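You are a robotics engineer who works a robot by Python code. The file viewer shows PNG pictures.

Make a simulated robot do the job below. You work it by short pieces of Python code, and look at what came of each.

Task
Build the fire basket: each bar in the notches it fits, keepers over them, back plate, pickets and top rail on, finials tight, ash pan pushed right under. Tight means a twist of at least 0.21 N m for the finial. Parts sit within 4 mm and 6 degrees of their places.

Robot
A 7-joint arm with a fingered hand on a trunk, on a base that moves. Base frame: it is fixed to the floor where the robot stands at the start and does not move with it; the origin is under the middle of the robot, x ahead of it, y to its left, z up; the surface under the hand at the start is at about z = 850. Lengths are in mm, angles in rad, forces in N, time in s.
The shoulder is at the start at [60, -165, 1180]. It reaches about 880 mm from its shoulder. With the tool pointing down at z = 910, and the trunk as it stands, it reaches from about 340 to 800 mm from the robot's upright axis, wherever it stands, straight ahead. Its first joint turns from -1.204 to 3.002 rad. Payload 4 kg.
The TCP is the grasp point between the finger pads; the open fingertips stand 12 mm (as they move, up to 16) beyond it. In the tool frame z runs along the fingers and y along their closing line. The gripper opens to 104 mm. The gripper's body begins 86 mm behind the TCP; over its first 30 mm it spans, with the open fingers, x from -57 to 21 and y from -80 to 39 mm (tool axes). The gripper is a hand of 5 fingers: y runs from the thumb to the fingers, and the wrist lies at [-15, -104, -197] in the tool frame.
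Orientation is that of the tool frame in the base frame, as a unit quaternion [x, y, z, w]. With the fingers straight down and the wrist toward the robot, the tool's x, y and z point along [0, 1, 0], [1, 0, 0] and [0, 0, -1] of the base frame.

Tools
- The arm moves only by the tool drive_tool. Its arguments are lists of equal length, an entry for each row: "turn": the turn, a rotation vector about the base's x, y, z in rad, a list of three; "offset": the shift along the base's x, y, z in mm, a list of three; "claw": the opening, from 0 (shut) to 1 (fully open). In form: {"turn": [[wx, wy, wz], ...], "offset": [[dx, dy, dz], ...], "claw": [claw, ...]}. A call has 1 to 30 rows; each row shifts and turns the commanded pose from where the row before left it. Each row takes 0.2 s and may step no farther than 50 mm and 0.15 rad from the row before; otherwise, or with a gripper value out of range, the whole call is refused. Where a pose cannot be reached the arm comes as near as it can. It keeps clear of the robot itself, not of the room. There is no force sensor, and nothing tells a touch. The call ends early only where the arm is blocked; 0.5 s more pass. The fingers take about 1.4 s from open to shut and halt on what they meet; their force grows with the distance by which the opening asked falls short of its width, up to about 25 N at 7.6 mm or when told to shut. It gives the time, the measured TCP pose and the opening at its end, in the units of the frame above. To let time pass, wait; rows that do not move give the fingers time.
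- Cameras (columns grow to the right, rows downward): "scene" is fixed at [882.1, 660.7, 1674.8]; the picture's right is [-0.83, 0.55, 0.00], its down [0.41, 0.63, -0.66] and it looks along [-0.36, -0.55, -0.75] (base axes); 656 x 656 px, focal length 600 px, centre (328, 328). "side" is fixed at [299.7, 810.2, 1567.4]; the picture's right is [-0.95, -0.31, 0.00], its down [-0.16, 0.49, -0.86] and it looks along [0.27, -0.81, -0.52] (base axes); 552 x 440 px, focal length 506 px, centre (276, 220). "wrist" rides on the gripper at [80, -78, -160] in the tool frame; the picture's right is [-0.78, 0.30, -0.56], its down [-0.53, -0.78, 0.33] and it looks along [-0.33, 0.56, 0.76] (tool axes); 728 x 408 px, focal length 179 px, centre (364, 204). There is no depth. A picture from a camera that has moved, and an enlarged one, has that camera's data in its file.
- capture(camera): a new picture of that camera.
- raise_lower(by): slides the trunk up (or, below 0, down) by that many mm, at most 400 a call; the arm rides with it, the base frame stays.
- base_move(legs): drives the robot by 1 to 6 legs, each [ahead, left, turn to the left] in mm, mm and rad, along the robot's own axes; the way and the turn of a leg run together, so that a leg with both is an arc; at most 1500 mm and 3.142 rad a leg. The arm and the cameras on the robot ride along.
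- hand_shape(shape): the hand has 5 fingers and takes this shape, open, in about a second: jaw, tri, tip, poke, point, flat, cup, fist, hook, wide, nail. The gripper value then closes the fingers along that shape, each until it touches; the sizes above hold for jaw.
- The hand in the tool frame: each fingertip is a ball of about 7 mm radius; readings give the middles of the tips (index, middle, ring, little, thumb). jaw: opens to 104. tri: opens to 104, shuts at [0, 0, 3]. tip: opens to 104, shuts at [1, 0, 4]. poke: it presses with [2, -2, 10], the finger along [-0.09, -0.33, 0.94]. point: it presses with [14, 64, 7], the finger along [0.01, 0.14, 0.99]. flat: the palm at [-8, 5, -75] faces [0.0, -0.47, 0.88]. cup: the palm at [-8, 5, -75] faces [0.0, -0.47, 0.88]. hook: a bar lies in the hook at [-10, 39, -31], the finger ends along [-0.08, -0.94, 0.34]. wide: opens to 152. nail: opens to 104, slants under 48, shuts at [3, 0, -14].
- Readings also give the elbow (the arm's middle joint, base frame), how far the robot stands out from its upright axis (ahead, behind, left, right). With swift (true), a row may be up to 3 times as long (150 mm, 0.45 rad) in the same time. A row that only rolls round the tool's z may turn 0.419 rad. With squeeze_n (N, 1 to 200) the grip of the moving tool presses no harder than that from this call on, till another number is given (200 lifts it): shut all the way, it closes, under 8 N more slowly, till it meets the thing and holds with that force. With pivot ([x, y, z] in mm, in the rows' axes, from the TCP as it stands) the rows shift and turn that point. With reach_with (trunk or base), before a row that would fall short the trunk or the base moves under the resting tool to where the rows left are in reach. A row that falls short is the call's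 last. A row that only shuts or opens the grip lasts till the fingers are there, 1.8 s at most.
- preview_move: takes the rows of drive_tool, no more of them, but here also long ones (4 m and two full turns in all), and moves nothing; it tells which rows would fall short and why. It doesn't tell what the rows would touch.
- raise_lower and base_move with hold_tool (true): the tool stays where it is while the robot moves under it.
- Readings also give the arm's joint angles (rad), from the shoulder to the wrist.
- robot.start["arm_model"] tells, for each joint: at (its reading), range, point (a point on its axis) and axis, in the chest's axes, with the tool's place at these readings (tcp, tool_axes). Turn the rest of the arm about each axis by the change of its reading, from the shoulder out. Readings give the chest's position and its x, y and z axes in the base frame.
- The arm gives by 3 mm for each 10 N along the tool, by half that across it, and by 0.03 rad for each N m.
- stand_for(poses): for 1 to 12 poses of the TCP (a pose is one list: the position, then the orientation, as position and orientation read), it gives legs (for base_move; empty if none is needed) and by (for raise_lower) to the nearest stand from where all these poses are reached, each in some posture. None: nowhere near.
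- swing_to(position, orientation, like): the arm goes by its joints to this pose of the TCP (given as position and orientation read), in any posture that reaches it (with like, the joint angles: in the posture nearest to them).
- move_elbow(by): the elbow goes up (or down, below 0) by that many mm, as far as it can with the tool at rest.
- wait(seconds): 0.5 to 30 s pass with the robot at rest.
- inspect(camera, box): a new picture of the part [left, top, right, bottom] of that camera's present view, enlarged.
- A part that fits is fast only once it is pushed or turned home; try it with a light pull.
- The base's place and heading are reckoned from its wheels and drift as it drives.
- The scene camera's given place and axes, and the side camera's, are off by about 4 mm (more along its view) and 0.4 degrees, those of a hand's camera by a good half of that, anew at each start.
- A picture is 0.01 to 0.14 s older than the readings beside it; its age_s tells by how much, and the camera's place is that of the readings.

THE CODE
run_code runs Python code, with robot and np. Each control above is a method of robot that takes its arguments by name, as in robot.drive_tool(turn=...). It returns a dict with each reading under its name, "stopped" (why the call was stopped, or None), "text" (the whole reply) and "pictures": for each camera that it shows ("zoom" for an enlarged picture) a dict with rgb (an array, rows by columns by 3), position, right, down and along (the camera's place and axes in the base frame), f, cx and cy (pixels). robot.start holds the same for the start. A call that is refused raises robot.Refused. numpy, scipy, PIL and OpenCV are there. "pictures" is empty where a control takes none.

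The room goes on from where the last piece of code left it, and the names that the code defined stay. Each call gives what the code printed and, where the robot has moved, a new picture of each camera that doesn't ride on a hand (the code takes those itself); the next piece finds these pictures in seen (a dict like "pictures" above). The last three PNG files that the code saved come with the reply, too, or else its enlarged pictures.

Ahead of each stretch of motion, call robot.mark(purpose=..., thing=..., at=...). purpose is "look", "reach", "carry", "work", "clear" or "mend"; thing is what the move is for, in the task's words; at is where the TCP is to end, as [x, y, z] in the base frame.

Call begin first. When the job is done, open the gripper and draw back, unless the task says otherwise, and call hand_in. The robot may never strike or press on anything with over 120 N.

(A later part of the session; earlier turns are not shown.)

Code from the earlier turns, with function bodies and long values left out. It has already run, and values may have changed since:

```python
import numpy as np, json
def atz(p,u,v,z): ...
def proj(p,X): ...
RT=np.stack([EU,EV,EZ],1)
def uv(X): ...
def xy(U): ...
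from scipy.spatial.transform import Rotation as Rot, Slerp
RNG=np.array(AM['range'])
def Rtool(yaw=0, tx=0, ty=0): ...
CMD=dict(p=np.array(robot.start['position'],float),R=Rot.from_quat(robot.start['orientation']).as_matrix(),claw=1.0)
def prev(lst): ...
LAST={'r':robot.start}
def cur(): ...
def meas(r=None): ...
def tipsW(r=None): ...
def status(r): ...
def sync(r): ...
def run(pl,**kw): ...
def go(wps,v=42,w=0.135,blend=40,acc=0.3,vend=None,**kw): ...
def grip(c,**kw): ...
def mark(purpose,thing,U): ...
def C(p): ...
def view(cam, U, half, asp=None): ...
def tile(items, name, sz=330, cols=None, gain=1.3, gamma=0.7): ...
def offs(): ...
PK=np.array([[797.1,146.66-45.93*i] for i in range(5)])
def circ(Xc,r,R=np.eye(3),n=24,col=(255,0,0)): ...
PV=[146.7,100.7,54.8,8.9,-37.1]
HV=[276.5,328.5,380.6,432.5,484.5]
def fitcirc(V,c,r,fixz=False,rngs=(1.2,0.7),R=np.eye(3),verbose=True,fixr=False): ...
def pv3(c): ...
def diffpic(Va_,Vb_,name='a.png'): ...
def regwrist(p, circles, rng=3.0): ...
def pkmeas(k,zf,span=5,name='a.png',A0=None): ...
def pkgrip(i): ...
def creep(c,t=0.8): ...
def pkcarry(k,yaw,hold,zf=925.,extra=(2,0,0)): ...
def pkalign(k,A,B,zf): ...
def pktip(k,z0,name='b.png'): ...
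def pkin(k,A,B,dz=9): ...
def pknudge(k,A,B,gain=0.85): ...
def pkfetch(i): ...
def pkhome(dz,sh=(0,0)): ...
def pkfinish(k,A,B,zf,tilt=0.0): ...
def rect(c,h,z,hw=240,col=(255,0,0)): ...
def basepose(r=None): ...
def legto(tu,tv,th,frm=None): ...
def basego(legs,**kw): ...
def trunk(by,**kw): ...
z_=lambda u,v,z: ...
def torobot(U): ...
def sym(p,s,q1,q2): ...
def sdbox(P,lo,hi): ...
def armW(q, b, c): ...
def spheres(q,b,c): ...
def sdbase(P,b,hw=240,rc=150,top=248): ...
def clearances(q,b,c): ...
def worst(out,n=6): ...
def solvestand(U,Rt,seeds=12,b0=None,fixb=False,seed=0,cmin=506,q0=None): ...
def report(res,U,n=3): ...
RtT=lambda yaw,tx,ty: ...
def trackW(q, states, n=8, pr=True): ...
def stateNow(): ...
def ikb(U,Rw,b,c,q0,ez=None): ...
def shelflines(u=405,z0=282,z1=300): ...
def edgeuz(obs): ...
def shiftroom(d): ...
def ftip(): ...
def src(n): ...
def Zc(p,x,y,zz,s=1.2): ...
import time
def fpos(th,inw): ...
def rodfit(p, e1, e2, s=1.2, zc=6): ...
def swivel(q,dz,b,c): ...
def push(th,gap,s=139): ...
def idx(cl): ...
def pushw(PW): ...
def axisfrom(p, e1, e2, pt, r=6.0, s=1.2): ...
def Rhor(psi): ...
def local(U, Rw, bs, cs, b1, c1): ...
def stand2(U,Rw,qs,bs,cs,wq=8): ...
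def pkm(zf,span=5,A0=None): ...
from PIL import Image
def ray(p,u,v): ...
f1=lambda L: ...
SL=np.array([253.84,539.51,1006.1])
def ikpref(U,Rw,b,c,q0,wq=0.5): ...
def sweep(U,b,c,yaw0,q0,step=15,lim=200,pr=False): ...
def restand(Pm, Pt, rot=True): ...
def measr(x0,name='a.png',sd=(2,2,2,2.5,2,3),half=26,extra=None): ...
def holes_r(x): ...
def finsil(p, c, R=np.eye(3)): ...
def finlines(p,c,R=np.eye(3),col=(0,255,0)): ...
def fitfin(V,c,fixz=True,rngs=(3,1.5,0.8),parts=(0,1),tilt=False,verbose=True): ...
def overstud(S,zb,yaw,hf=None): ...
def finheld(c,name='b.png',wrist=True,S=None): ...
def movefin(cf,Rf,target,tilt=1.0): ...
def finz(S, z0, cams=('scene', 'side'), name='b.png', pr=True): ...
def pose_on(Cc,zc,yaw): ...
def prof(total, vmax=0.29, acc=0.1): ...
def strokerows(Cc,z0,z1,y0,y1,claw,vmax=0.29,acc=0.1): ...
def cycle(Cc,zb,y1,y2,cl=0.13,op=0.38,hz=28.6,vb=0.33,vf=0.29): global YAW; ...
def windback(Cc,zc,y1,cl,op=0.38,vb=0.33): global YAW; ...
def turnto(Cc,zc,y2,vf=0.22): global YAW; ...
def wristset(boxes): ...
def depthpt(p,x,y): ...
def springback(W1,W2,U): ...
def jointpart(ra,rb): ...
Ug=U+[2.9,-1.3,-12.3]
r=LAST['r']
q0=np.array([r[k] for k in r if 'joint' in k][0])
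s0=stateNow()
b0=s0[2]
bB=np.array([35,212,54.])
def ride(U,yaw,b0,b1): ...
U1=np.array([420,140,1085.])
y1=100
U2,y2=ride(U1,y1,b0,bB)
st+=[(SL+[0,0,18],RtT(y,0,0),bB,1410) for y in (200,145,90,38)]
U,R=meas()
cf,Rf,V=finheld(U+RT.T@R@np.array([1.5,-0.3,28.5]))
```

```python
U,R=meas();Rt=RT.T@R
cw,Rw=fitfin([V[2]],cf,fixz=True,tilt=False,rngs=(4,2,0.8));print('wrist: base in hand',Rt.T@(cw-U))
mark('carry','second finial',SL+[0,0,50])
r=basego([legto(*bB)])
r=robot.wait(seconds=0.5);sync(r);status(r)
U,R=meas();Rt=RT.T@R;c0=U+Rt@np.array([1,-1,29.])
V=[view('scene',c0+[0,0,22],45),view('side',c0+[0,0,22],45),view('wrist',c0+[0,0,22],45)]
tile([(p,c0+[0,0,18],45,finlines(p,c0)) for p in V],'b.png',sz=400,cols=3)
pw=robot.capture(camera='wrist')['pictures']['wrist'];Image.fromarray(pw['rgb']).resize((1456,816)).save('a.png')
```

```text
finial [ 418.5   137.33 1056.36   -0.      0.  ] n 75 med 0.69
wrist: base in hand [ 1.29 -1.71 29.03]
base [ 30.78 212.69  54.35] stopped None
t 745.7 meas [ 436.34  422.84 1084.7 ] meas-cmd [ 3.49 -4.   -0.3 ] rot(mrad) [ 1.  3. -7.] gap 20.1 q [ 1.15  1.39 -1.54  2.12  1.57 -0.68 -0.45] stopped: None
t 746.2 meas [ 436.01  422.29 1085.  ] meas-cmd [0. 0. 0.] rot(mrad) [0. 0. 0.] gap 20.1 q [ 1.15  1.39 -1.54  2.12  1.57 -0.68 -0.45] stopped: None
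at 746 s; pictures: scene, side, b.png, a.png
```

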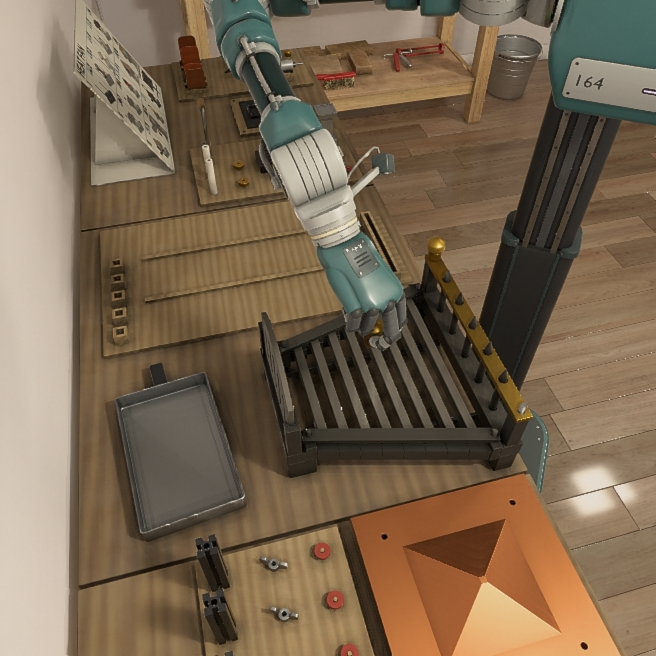

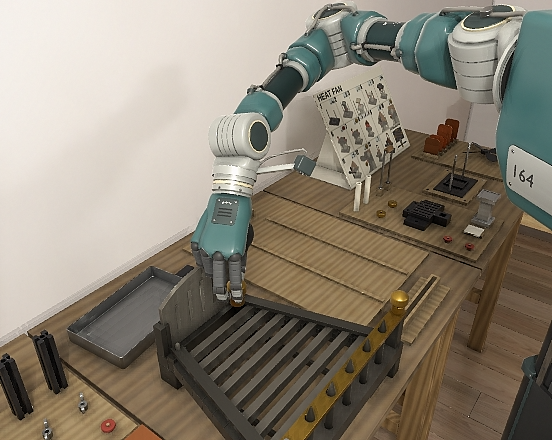

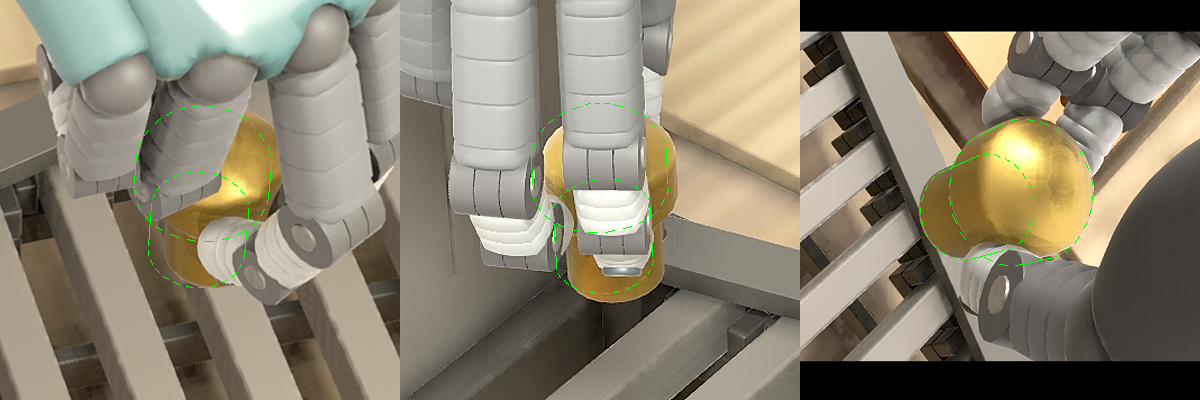

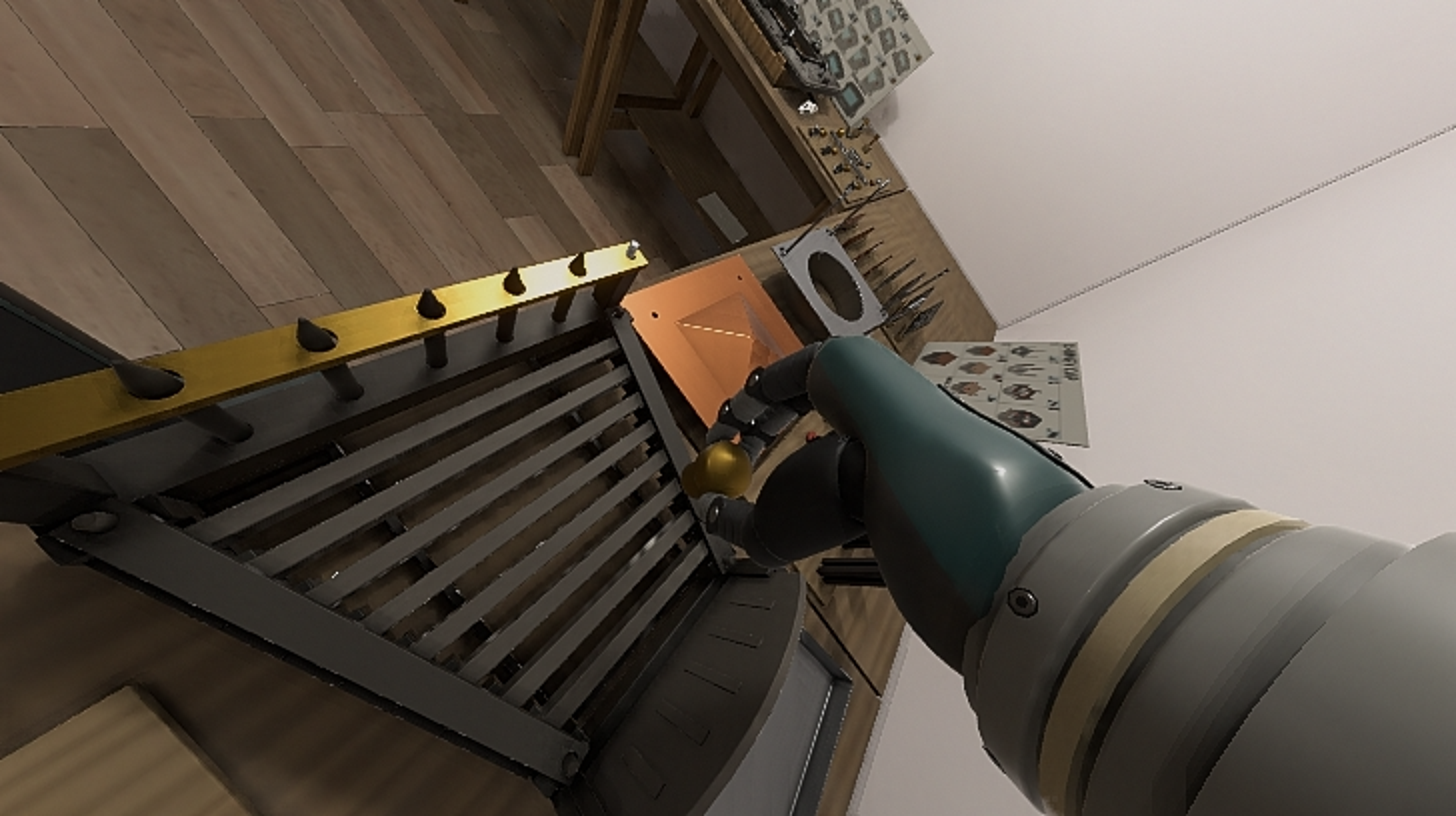

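```python
cf,Rf,V=finheld(c0+[-2,-2,0],wrist=False)
print(c0,cf-c0)
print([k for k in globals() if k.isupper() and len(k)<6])
pw=robot.capture(camera='wrist')['pictures']['wrist'];pw['raw']=dict(pw);cw_=C(pw)
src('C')
print(PK if 'PK' in globals() else None)
```

```text
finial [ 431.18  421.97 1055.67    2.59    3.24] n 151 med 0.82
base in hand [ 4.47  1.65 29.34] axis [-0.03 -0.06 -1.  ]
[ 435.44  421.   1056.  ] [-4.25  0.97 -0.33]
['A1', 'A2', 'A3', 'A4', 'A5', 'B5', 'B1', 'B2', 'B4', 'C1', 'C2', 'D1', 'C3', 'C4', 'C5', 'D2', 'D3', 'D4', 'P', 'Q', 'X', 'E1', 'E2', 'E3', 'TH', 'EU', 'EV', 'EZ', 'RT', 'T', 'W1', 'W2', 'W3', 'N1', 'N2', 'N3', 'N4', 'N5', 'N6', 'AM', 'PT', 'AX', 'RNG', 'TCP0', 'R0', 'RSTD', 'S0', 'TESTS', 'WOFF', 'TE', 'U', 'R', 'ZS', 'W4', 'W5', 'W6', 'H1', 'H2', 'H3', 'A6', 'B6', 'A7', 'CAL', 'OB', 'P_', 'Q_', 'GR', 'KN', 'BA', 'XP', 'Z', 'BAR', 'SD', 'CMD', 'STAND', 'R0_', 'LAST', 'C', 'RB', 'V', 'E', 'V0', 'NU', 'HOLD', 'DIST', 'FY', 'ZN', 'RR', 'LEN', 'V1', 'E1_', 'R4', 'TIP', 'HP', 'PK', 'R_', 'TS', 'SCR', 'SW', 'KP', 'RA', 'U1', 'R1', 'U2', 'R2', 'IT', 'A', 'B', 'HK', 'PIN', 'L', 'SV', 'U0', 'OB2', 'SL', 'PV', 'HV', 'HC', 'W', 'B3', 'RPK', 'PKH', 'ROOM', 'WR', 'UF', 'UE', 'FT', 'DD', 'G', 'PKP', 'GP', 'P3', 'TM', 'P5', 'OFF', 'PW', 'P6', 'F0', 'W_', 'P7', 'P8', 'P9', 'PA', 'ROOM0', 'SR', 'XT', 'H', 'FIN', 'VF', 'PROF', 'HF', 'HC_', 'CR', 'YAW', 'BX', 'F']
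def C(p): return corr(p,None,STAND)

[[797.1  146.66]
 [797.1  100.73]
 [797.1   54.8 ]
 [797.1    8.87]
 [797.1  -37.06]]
at 746 s; pictures: b.png
```

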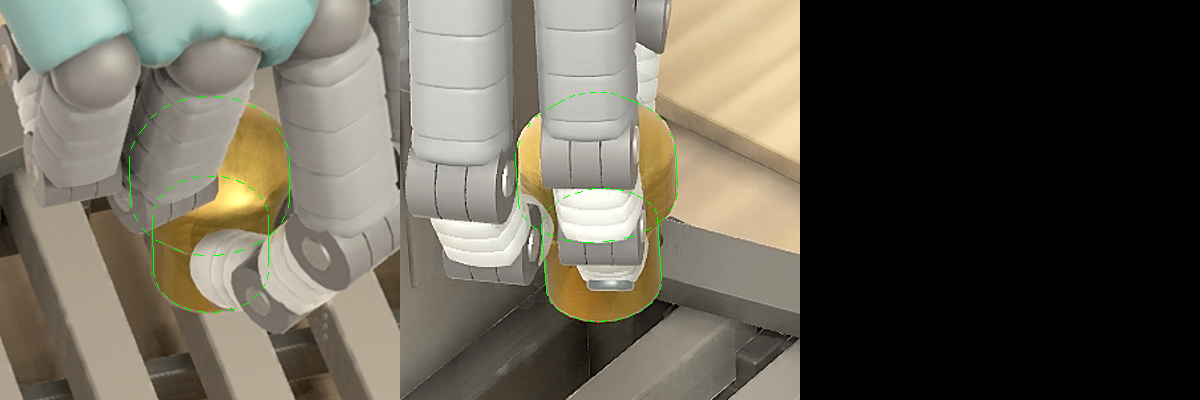

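```python
print(PV,HV)
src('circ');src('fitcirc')
items=[]
pts=[SL]+[np.array([253.6,v,1013.]) for v in PV[::-1]]
VW=[]
for P_1 in pts:
    p=view('wrist',P_1,30);VW.append(p)
    items.append((p,P_1-[0,0,8],28,circ(P_1,3.4 if P_1 is SL else 0.6,col=(255,0,255))+circ(np.r_[P_1[:2],991.8],4 if P_1 is SL else 6,col=(0,255,0))))
tile(items,'a.png',sz=400,cols=3)
```

```text
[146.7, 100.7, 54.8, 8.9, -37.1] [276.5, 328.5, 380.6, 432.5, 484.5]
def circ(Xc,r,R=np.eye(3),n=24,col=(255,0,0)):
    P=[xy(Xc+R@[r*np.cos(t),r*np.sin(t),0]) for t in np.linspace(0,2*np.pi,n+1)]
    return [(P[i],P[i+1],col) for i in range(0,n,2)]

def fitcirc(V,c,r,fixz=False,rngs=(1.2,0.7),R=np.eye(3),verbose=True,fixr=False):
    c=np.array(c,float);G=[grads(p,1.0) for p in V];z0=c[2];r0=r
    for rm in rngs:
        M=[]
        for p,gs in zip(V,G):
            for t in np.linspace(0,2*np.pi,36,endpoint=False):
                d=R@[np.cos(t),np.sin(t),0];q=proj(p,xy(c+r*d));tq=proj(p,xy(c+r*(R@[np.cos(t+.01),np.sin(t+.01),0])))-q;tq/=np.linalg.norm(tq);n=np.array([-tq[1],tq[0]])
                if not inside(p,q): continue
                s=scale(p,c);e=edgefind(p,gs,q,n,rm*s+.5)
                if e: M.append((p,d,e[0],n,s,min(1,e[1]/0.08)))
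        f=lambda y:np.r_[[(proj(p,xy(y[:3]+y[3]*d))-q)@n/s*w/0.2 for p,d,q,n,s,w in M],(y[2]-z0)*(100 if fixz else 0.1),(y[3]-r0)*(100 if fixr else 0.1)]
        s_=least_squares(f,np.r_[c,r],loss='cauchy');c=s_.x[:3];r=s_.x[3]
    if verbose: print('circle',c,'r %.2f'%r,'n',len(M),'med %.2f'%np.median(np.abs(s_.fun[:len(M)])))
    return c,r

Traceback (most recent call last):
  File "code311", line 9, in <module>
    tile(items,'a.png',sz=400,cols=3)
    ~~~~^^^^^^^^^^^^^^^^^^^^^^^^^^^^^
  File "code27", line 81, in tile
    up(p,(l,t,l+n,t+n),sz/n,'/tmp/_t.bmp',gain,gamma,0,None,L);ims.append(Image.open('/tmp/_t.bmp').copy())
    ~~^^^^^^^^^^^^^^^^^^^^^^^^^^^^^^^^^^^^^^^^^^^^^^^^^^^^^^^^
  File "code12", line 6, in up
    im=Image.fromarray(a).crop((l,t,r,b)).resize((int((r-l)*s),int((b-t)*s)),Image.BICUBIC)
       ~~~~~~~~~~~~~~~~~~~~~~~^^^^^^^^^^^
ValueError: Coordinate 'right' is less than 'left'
at 746 s; pictures: 1769_zoom.png, 1771_zoom.png, 1773_zoom.png
```

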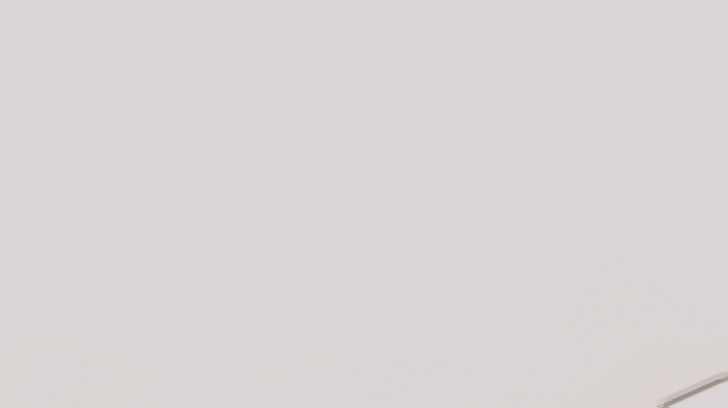

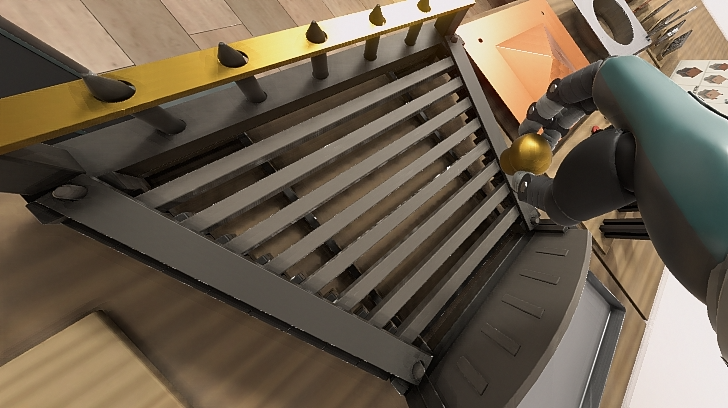

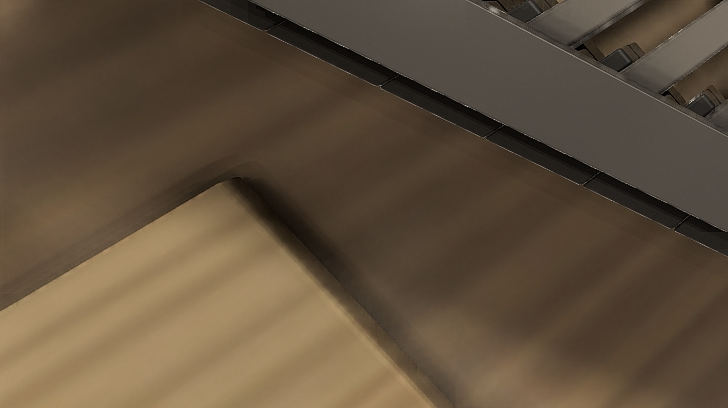

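```python
items=[]
pts=[SL]+[np.array([253.6,v,1013.]) for v in HV[::-1]]
VW=[]
for P_1 in pts:
    p=view('wrist',P_1,30);VW.append(p)
    items.append((p,P_1-[0,0,8],28,circ(P_1,3.4 if P_1 is SL else 0.6,col=(255,0,255))+circ(np.r_[P_1[:2],991.8],4 if P_1 is SL else 6,col=(0,255,0))))
tile(items,'a.png',sz=400,cols=3)
```

```text
at 746 s; pictures: a.png
```

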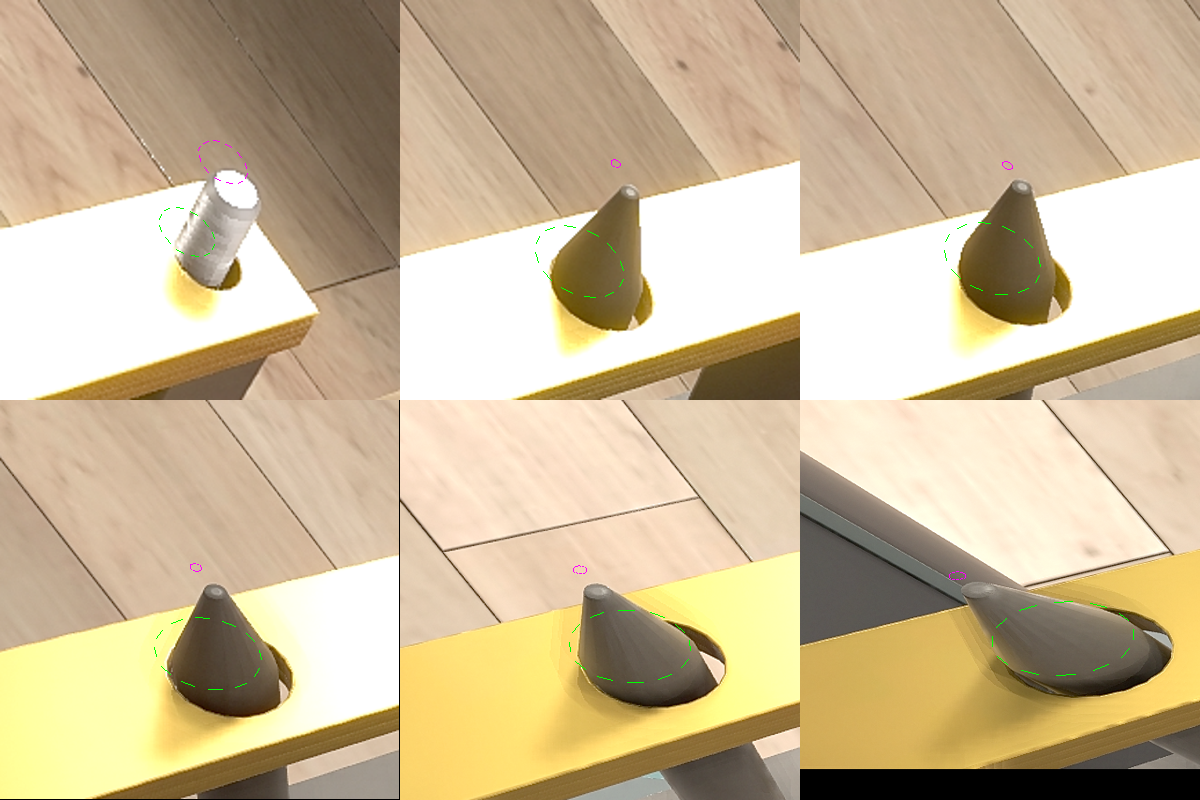

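```python
pix=[(236,189),(629-400,191),(1021-800,187),(215,592-400),(597-400,591-400),(980-800,591-400)]
Pm=[]
for (p,U_,half,L),(x,y),P_1 in zip(items,pix,pts):
    X=xy(U_);q=proj(p,X);hp=half*p['f']/((X-p['position'])@p['along']);l,t=int(q[0]-hp),int(q[1]-hp);n=int(2*hp)
    Pm.append(uv(atz(p,l+x*n/400,t+y*n/400,P_1[2])));print(Pm[-1],Pm[-1]-P_1)
Pm=np.array(Pm)
U,R=meas();Rt=RT.T@R
fm=U+Rt@np.array([1.29,-1.71,29]);print(fm)
restand(np.r_[Pm,[fm,fm]],np.r_[np.array(pts),[[431.8,421.3,1056]]*2])
print(basepose())
```

```text
[ 257.93  538.56 1006.1 ] [ 4.09 -0.95  0.  ]
[ 257.85  483.55 1013.  ] [ 4.25 -0.95  0.  ]
[ 257.02  432.16 1013.  ] [ 3.42 -0.34  0.  ]
[ 257.58  380.59 1013.  ] [ 3.98 -0.01  0.  ]
[ 257.04  328.47 1013.  ] [ 3.44 -0.03  0.  ]
[ 256.38  277.11 1013.  ] [2.78 0.61 0.  ]
[ 435.47  420.24 1056.  ]
turn 0.26 deg shift there [-3.7  0.5  0. ] res [[-0.1, -0.7], [0.3, -0.7], [-0.3, -0.1], [0.5, 0.3], [0.1, 0.2], [-0.3, 0.9], [-0.0, 0.0], [-0.0, 0.0]]
[ 28.03 212.17  54.61]
at 746 s; pictures: none, as the robot has not moved
```

```python
print(RNG.round(2))
HF=np.array([1.29,-1.71,29.])
q0=np.array(LAST['r']['joint angles']);s0=stateNow();bB=s0[2]
for ymax in (255,270):
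    st=[s0,((s0[0]+SL)/2*[1,1,0]+[0,0,1085],RtT(185,0,0),bB,1410),(SL+[0,0,50],RtT(ymax,0,0),bB,1410),(SL+[0,0,20],RtT(ymax,0,0),bB,1410)]
    st+=[(SL+[0,0,16],RtT(y,0,0),bB,1410) for y in (200,145,90,65,45)]
    Q=trackW(q0,st);print()
_=prev([((s0[0]+SL)/2*[1,1,0]+[0,0,1085],Rtool(185,0,0)),overstud(SL,1016,265),overstud(SL,995,265),overstud(SL,995,160),overstud(SL,992,50)])
```

```text
[[-1.15  2.97]
 [-0.4   2.57]
 [-2.57  2.57]
 [ 0.03  2.51]
 [-2.86  2.86]
 [-2.01  2.01]
 [-3.    3.  ]]
[ 343.  481. 1085.] q [ 1.23  0.88 -1.51  1.8   1.96 -1.32 -1.48] err 0.0 jm 0.45 |q6| 0.75 elbow [ 525.  199. 1333.] {'hand-frame': 92, 'base-legL': 113, 'base-legR': 131, 'body-slab': 156}
[ 254.  540. 1056.] q [ 1.29  0.27 -1.67  1.5   1.82 -1.79 -2.22] err 0.0 jm 0.22 |q6| 1.39 elbow [ 440.  382. 1317.] {'hand-frame': 63, 'base-legL': 113, 'base-legR': 131, 'body-slab': 156}
[ 254.  540. 1026.] q [ 1.25  0.26 -1.7   1.45  1.78 -1.75 -2.26] err 0.0 jm 0.22 |q6| 1.75 elbow [ 434.  383. 1303.] {'hand-frame': 33, 'base-legL': 113, 'base-legR': 131, 'cam-frame': 134}
[ 254.  540. 1022.] q [ 1.15  0.51 -1.57  1.59  1.86 -1.33 -1.57] err 0.0 jm 0.29 |q6| 1.33 elbow [ 480.  305. 1287.] {'hand-frame': 29, 'base-legL': 113, 'cam-frame': 124, 'wrist-frame': 124}
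[ 254.  540. 1022.] q [ 1.07  0.76 -1.56  1.93  1.42 -0.8  -0.52] err 0.0 jm 0.58 |q6| 0.80 elbow [ 507.  221. 1285.] {'hand-frame': 29, 'base-legL': 113, 'wrist-frame': 121, 'cam-frame': 124}
[ 254.  540. 1022.] q [ 0.72  0.73 -1.32  2.19  0.41 -1.16  0.82] err 0.0 jm 0.33 |q6| 0.78 elbow [ 473.  188. 1214.] {'hand-frame': 29, 'base-legL': 113, 'elbow-frame': 120, 'wrist-frame': 121}
[ 254.  540. 1022.] q [ 0.62  0.59 -1.28  2.2   0.17 -1.52  1.19] err 0.0 jm 0.31 |q6| 1.20 elbow [ 439.  205. 1176.] {'hand-frame': 29, 'elbow-frame': 82, 'upper-frame': 90, 'fore-frame': 92}
[ 254.  540. 1022.] q [ 0.56  0.46 -1.24  2.16  0.04 -1.79  1.42] err 0.0 jm 0.22 |q6| 1.55 elbow [ 405.  227. 1149.] {'hand-frame': 29, 'elbow-frame': 55, 'upper-frame': 63, 'fore-frame': 65}

[ 343.  481. 1085.] q [ 1.23  0.88 -1.51  1.8   1.96 -1.32 -1.48] err 0.0 jm 0.45 |q6| 0.75 elbow [ 525.  199. 1333.] {'hand-frame': 92, 'base-legL': 113, 'base-legR': 131, 'body-slab': 156}
[ 254.  540. 1056.] q [ 1.31  0.23 -1.71  1.52  1.75 -1.86 -2.41] err 0.0 jm 0.15 |q6| 1.41 elbow [ 429.  396. 1323.] {'hand-frame': 63, 'base-legL': 113, 'base-legR': 131, 'body-slab': 156}
[ 254.  540. 1026.] q [ 1.27  0.21 -1.74  1.47  1.71 -1.82 -2.44] err 0.0 jm 0.15 |q6| 1.82 elbow [ 423.  396. 1308.] {'hand-frame': 33, 'base-legL': 113, 'base-legR': 131, 'cam-frame': 142}
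[ 254.  540. 1022.] q [ 1.15  0.51 -1.56  1.59  1.86 -1.33 -1.57] err 0.0 jm 0.22 |q6| 1.33 elbow [ 479.  305. 1286.] {'hand-frame': 29, 'base-legL': 113, 'cam-frame': 124, 'wrist-frame': 124}
[ 254.  540. 1022.] q [ 1.06  0.76 -1.55  1.93  1.41 -0.81 -0.52] err 0.0 jm 0.58 |q6| 0.81 elbow [ 507.  221. 1284.] {'hand-frame': 29, 'base-legL': 113, 'wrist-frame': 121, 'cam-frame': 124}
[ 254.  540. 1022.] q [ 0.71  0.73 -1.32  2.19  0.41 -1.16  0.82] err 0.0 jm 0.33 |q6| 0.79 elbow [ 472.  187. 1213.] {'hand-frame': 29, 'base-legL': 113, 'elbow-frame': 120, 'wrist-frame': 121}
[ 254.  540. 1022.] q [ 0.61  0.59 -1.27  2.2   0.17 -1.52  1.18] err 0.0 jm 0.31 |q6| 1.20 elbow [ 438.  205. 1175.] {'hand-frame': 29, 'elbow-frame': 81, 'upper-frame': 89, 'fore-frame': 91}
[ 254.  540. 1022.] q [ 0.56  0.46 -1.24  2.16  0.04 -1.79  1.41] err 0.0 jm 0.22 |q6| 1.55 elbow [ 404.  227. 1148.] {'hand-frame': 29, 'elbow-frame': 54, 'upper-frame': 62, 'fore-frame': 64}

every row is in reach
fingertips at the last pose, as now bent (base frame): [[433.0, 427.0, 1017.0], [441.0, 410.0, 1017.0], [431.0, 386.0, 1087.0], [437.0, 376.0, 1091.0], [406.0, 401.0, 1018.0]]
at 746 s; pictures: scene, side
```

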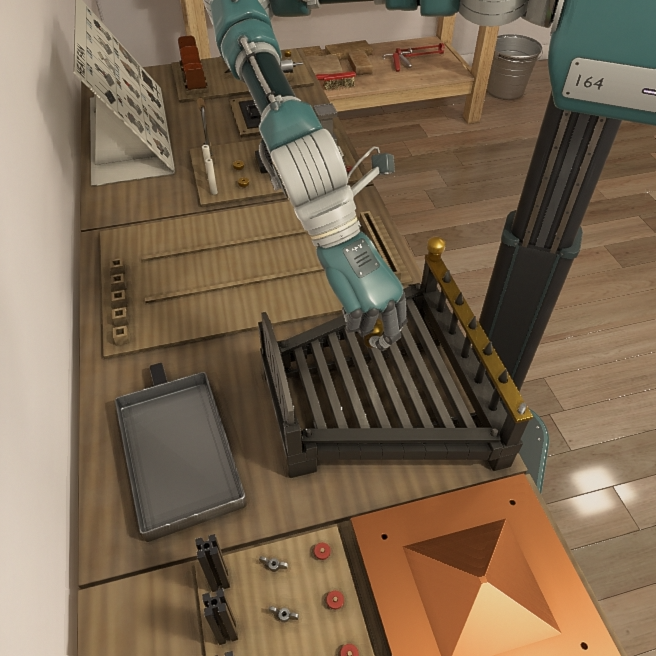

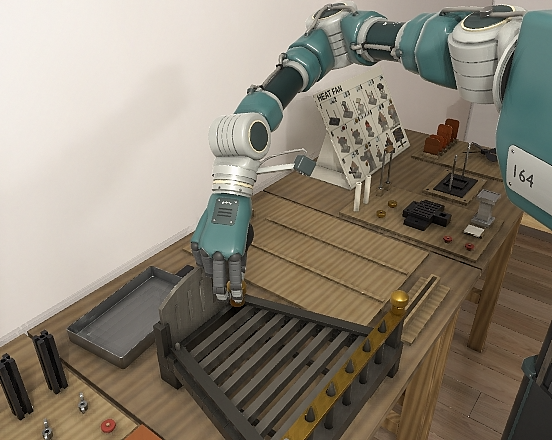

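```python
Ut,Rt_=overstud(SL,1013,265)
mark('carry','second finial',overstud(SL,995,265)[0])
go([((cur()[0]+SL)/2*[1,1,0]+[0,0,1085],Rtool(185,0,0),None,60),(Ut+[0,0,22],Rt_,None,18),(Ut,Rt_,None)],v=40,w=0.14,acc=0.25,vend=0.3)
YAW=265
r=robot.wait(seconds=0.5);LAST['r']=r;status(r)
U,R=meas();cf,Rf,V=finheld(U+RT.T@R@HF,S=SL)
```

```text
t 752.2 meas [ 253.65  538.1  1040.1 ] meas-cmd [ 1.25  0.18 -1.9 ] rot(mrad) [-1.  6. -6.] gap 20.1 q [ 1.32  0.22 -1.76  1.5   1.8  -1.78 -2.35] stopped: None
t 752.7 meas [ 253.85  537.85 1040.3 ] meas-cmd [ 1.44 -0.07 -1.7 ] rot(mrad) [-1.  6. -8.] gap 20.1 q [ 1.32  0.22 -1.76  1.5   1.8  -1.78 -2.35] stopped: None
finial [ 256.94  537.17 1012.67    0.52   -1.76] n 103 med 0.50
base in hand [ 3.31  0.35 27.61] axis [-0.04  0.01 -1.  ]
at 753 s; pictures: scene, side, b.png
```

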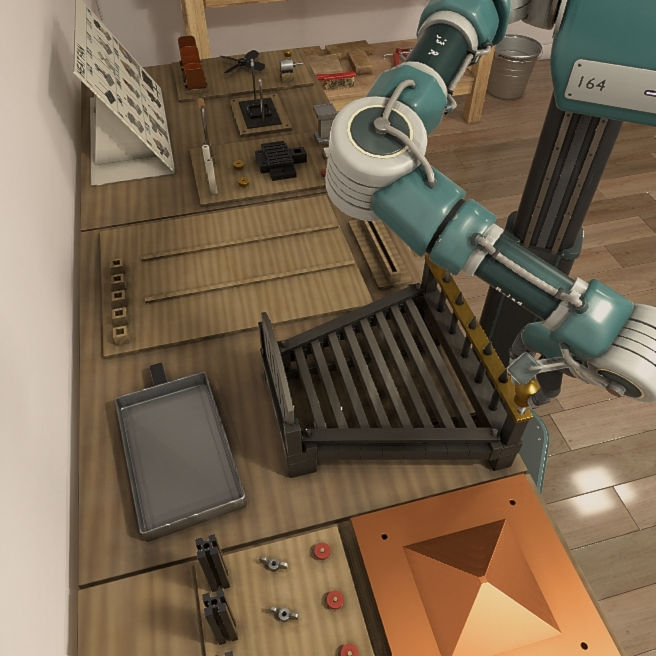

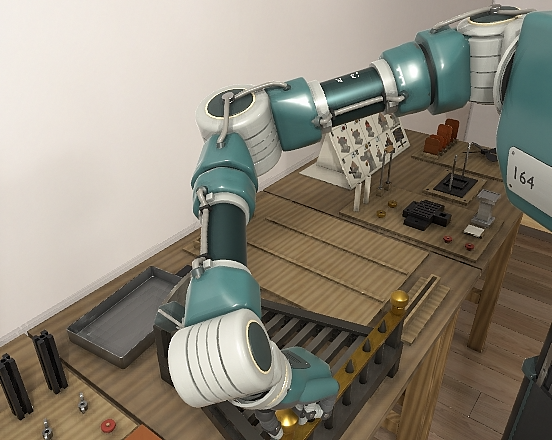

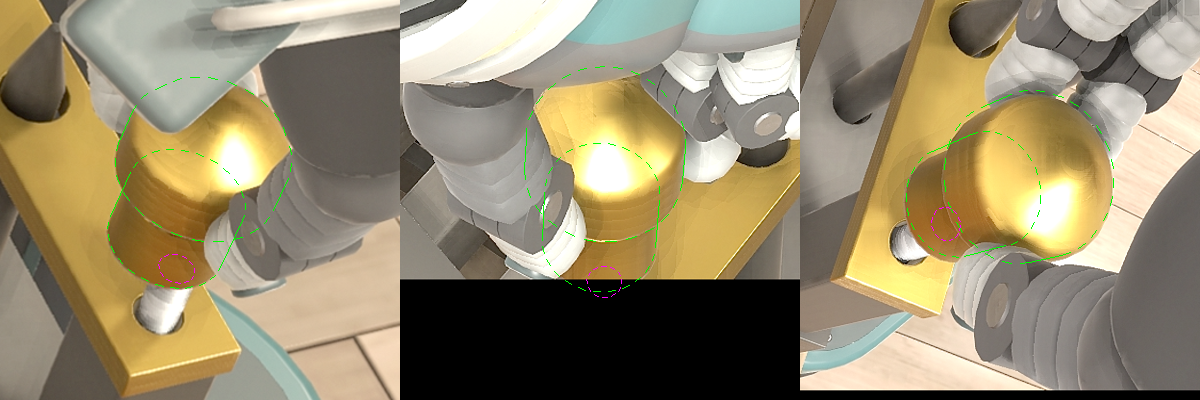

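```python
U,R=meas();Rt=RT.T@R;cm=U+Rt@HF;print('model',cm)
for VV,nm in(([V[0]],'scene'),([V[1]],'side'),([V[2]],'wrist'),(V[:2],'fixed'),(V,'all')):
    print(nm);fitfin(VV,np.r_[255.8,538.2,1011.3],fixz=True,tilt=len(VV)>1,rngs=(3,1.5,0.8))
ph=view('wrist',np.r_[SL[:2],991.8],25);ps=view('scene',np.r_[SL[:2],991.8],25)
ch,rh=fitcirc([ph],np.r_[SL[:2],991.8],4.9,fixz=True,rngs=(1.5,0.8))
cs,rs=fitcirc([ps],np.r_[SL[:2],991.8],4.9,fixz=True,rngs=(1.5,0.8))
tile([(ph,np.r_[SL[:2],998],18,circ(ch,rh,col=(0,255,0))+circ(np.r_[SL[:2],991.8],4,col=(255,0,255))+circ(np.r_[SL[:2],1000],4,col=(255,0,255))),(ps,np.r_[SL[:2],998],18,circ(cs,rs,col=(0,255,0))+circ(np.r_[SL[:2],991.8],4,col=(255,0,255))+circ(np.r_[SL[:2],1000],4,col=(255,0,255)))],'a.png',sz=550,cols=2)
```

```text
model [ 255.12  539.41 1011.29]
scene
finial [ 255.45  536.13 1011.3     0.     -0.  ] n 57 med 1.16
side
finial [ 256.75  536.31 1011.3    -0.     -0.  ] n 43 med 0.47
wrist
finial [ 255.51  537.43 1011.3     0.     -0.  ] n 73 med 0.91
fixed
finial [ 256.46  536.65 1011.3     1.55   -2.47] n 83 med 0.40
all
finial [ 256.31  537.78 1011.3     1.16   -2.12] n 158 med 0.81
circle [254.31 540.15 991.8 ] r 5.07 n 24 med 0.91
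circle [254.46 540.06 991.8 ] r 4.61 n 29 med 0.76
at 753 s; pictures: a.png
```

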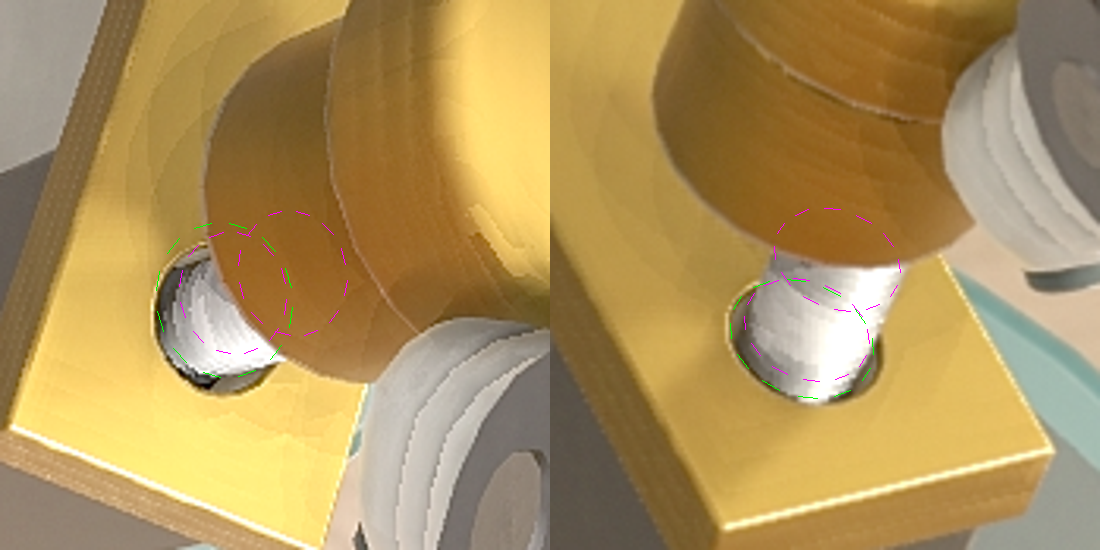

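```python
cf=np.array([256.2,536.6,1011.3]);Rf=Rot.from_rotvec(np.radians([1.2,-2.2,0])).as_matrix()
Ut,Rt_=movefin(cf,Rf,[253.9,539.8,1008.3],0.7)
go([(Ut,Rt_,None)],v=10)
r=robot.wait(seconds=0.5);LAST['r']=r;status(r)
U,R=meas();zb=U[2]-29
V=[view(c,np.r_[SL[:2],zb+15],35) for c in('scene','side','wrist')]
for VV,nm in(([V[2]],'wrist'),(V[:2],'fixed'),(V,'all')):
    print(nm);cf,Rf=fitfin(VV,np.r_[254,539.8,zb],fixz=True,tilt=len(VV)>1,rngs=(3,1.5,0.8))
tile([(p,np.r_[SL[:2],zb+8],33,finlines(p,cf,Rf)+circ(np.r_[SL[:2],991.8],4,col=(255,0,255))) for p in V],'b.png',sz=450,cols=3)
```

```text
t 753.6 meas [ 251.15  540.27 1038.6 ] meas-cmd [ 0.22 -1.3  -0.47] rot(mrad) [ 0.  4. -2.] gap 20.1 q [ 1.31  0.21 -1.75  1.47  1.81 -1.78 -2.38] stopped: None
t 754.1 meas [ 251.34  540.34 1038.7 ] meas-cmd [ 0.41 -1.23 -0.37] rot(mrad) [ 2.  4. -3.] gap 20.1 q [ 1.31  0.21 -1.75  1.47  1.81 -1.78 -2.38] stopped: None
wrist
finial [ 254.6   541.14 1009.7     0.     -0.  ] n 73 med 0.34
fixed
finial [ 255.07  539.7  1009.7    -0.5    -0.36] n 95 med 0.60
all
finial [ 255.06  539.46 1009.7    -3.39   -1.06] n 146 med 0.67
at 754 s; pictures: scene, side, b.png
```

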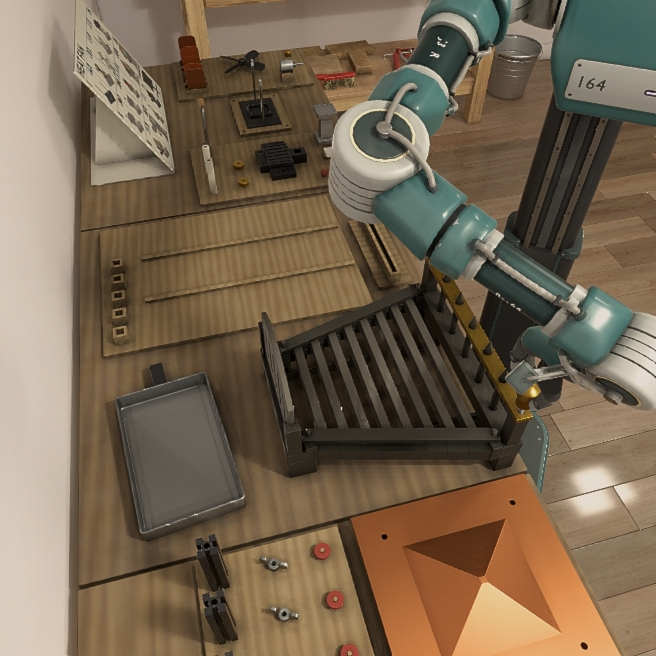

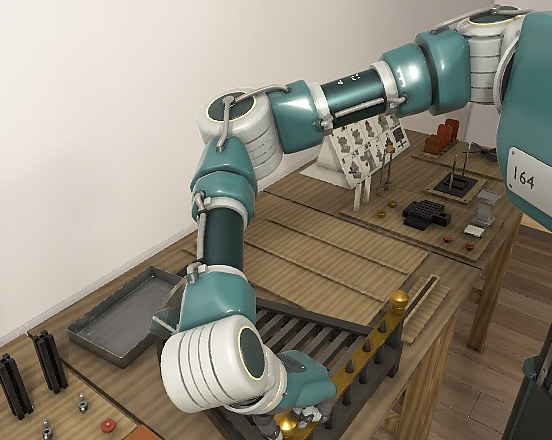

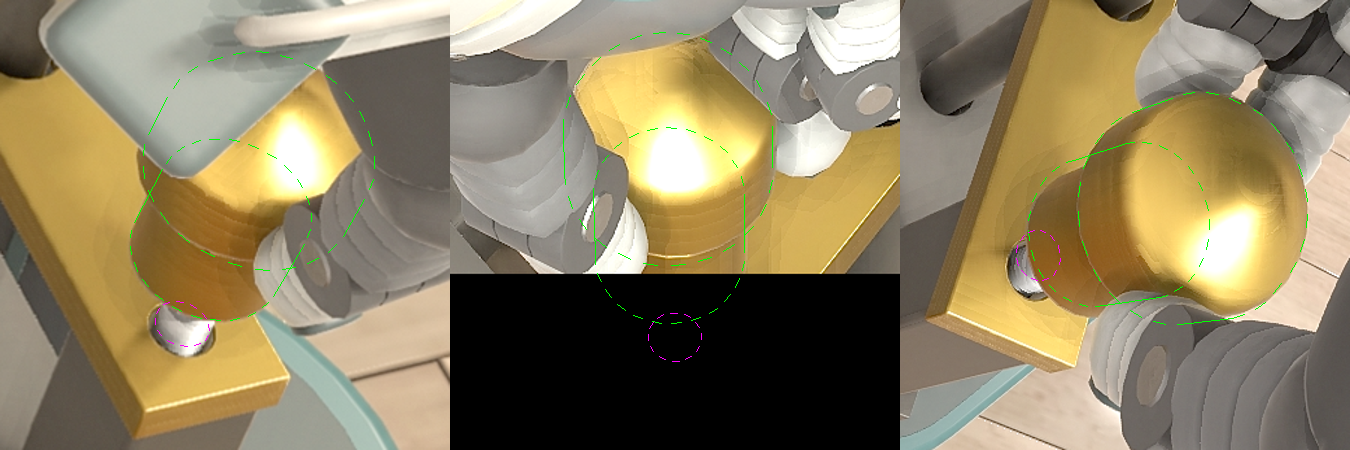

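```python
U,R=cur()
go([(U+[-0.9,0,-2],R,None,1),(U+[-0.9,0,-10],R,None)],v=6)
r=robot.wait(seconds=0.5);LAST['r']=r;status(r)
U,R=meas();zb=U[2]-29;print(zb,tipsW())
V=[view(c,np.r_[SL[:2],zb+15],35) for c in('scene','side','wrist')]
for VV,nm in(([V[2]],'wrist'),(V[:2],'fixed')):
    print(nm);cf,Rf=fitfin(VV,np.r_[254,539.8,zb],fixz=True,tilt=len(VV)>1,rngs=(3,1.5,0.8))
tile([(p,np.r_[SL[:2],zb+12],33,finlines(p,cf,Rf)+circ(np.r_[SL[:2],991.8],4,col=(255,0,255))) for p in V],'b.png',sz=450,cols=3)
```

```text
t 755.6 meas [ 250.87  542.19 1029.5 ] meas-cmd [0.84 0.62 0.43] rot(mrad) [ 1.  4. -0.] gap 20.3 q [ 1.3   0.2  -1.76  1.45  1.8  -1.78 -2.4 ] stopped: None
t 756.1 meas [ 250.87  542.19 1029.4 ] meas-cmd [0.84 0.62 0.33] rot(mrad) [ 1.  4. -0.] gap 20.4 q [ 1.3   0.2  -1.76  1.45  1.8  -1.78 -2.4 ] stopped: None
1000.3999999999999 [[ 258.22  524.41 1025.13]
 [ 239.86  527.83 1025.84]
 [ 228.03  550.33 1096.42]
 [ 216.52  551.7  1100.45]
 [ 251.9   561.92 1025.89]]
wrist
finial [ 253.35  540.53 1000.4    -0.     -0.  ] n 74 med 0.44
fixed
finial [ 253.14  540.61 1000.4     4.39    1.98] n 77 med 0.65
at 756 s; pictures: scene, side, b.png
```

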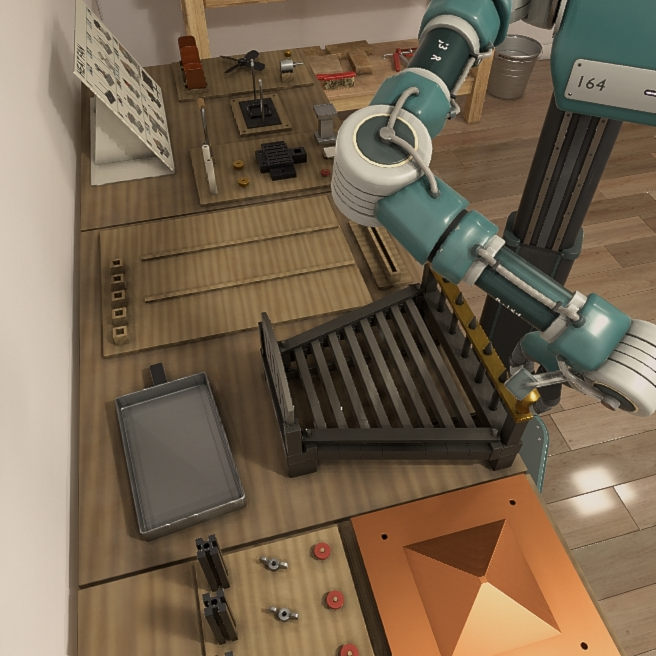

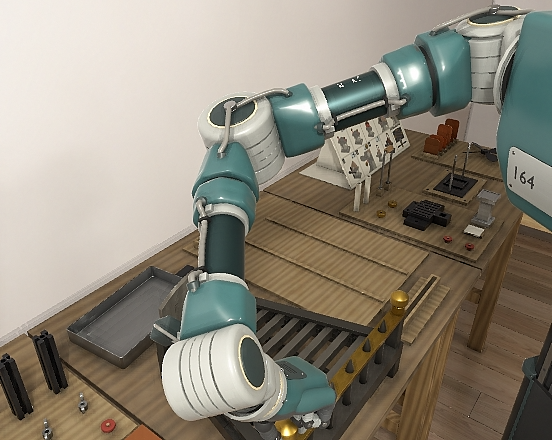

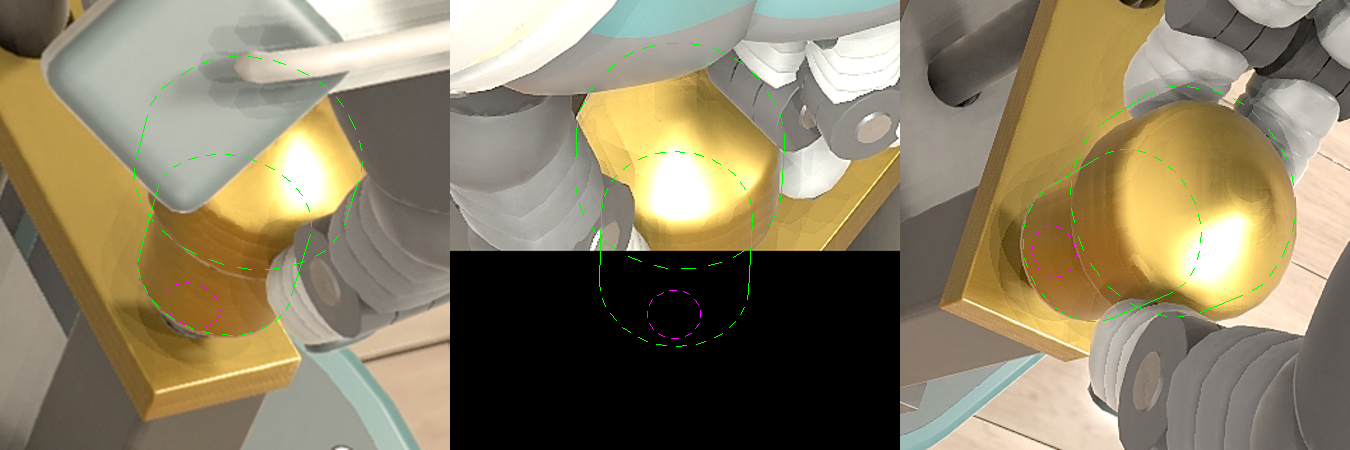

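```python
U,R=cur()
Cc=np.array([253.6,540.5,0])
mark('work','second finial',np.r_[Cc[:2],1019])
go([(U+[0,-0.3,-5.8],R,None)],v=6)
r=robot.wait(seconds=0.5);LAST['r']=r;status(r);print(meas()[0][2]-29,tipsW())
def spin(Cc,dy,dz,vmax=0.26,acc=0.08):
    U,R=cur();Rt=RT.T@R;st=prof(abs(np.radians(dy)),vmax,acc);f=np.cumsum(st)/st.sum();out=[]
    for a in f:
        D=Rot.from_euler('z',dy*a,degrees=True).as_matrix();c=np.r_[Cc[:2],U[2]]
        out.append((c+D@(U-c)+[0,0,dz*a],RT@D@Rt,CMD['claw']))
    return out
```

```text
t 757.3 meas [ 250.18  540.87 1025.3 ] meas-cmd [ 0.15 -0.4   2.03] rot(mrad) [ 1.  4. -0.] gap 20.6 q [ 1.29  0.2  -1.76  1.44  1.79 -1.77 -2.4 ] stopped: None
t 757.8 meas [ 250.09  540.84 1025.3 ] meas-cmd [ 0.06 -0.43  2.03] rot(mrad) [ 1.  4. -0.] gap 20.6 q [ 1.29  0.2  -1.76  1.44  1.79 -1.77 -2.4 ] stopped: None
996.2999999999997 [[ 255.93  521.79 1021.39]
 [ 238.44  525.02 1021.38]
 [ 227.25  548.97 1092.32]
 [ 215.74  550.35 1096.35]
 [ 250.55  560.63 1023.  ]]
at 758 s; pictures: scene, side
```

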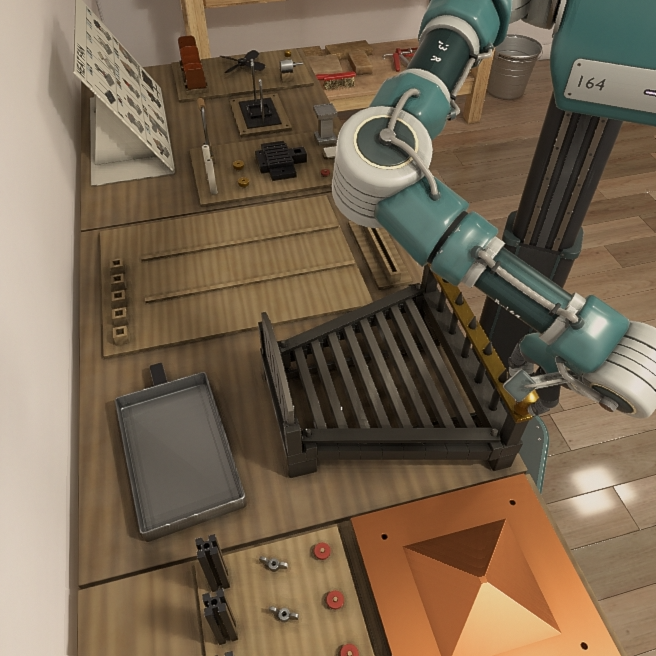

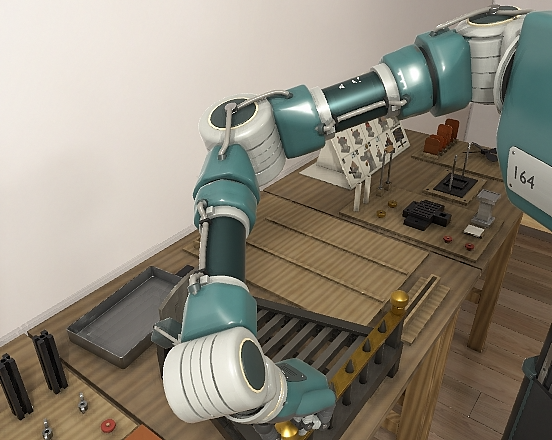

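```python
try:
    r=run(spin(Cc,-210,-0.6))
except robot.Refused as e:
    print('refused',e);r=run(spin(Cc,-210,-0.6,0.145,0.06))
YAW=55
r=robot.wait(seconds=0.5);LAST['r']=r;status(r);print(meas()[0][2]-29,tipsW(),r['elbow'])
zz=finz(SL,995.7,cams=('scene','wrist'))
```

```text
t 761.8 meas [ 254.92  538.99 1026.2 ] meas-cmd [-1.38  0.94  3.53] rot(mrad) [4. 8. 0.] gap 19.4 q [ 0.69  0.53 -1.38  2.19  0.13 -1.68  1.39] stopped: None
t 762.3 meas [ 254.69  539.33 1026.1 ] meas-cmd [-1.61  1.28  3.43] rot(mrad) [4. 8. 0.] gap 19.6 q [ 0.69  0.53 -1.38  2.19  0.13 -1.68  1.39] stopped: None
997.0999999999997 [[ 257.42  558.98 1022.22]
 [ 270.39  546.12 1022.17]
 [ 271.12  520.46 1092.83]
 [ 280.45  513.49 1096.72]
 [ 243.34  523.04 1023.19]] [487.6, 61.1, 1179.3]
finial base z [996.32 994.32]
at 762 s; pictures: scene, side, b.png
```

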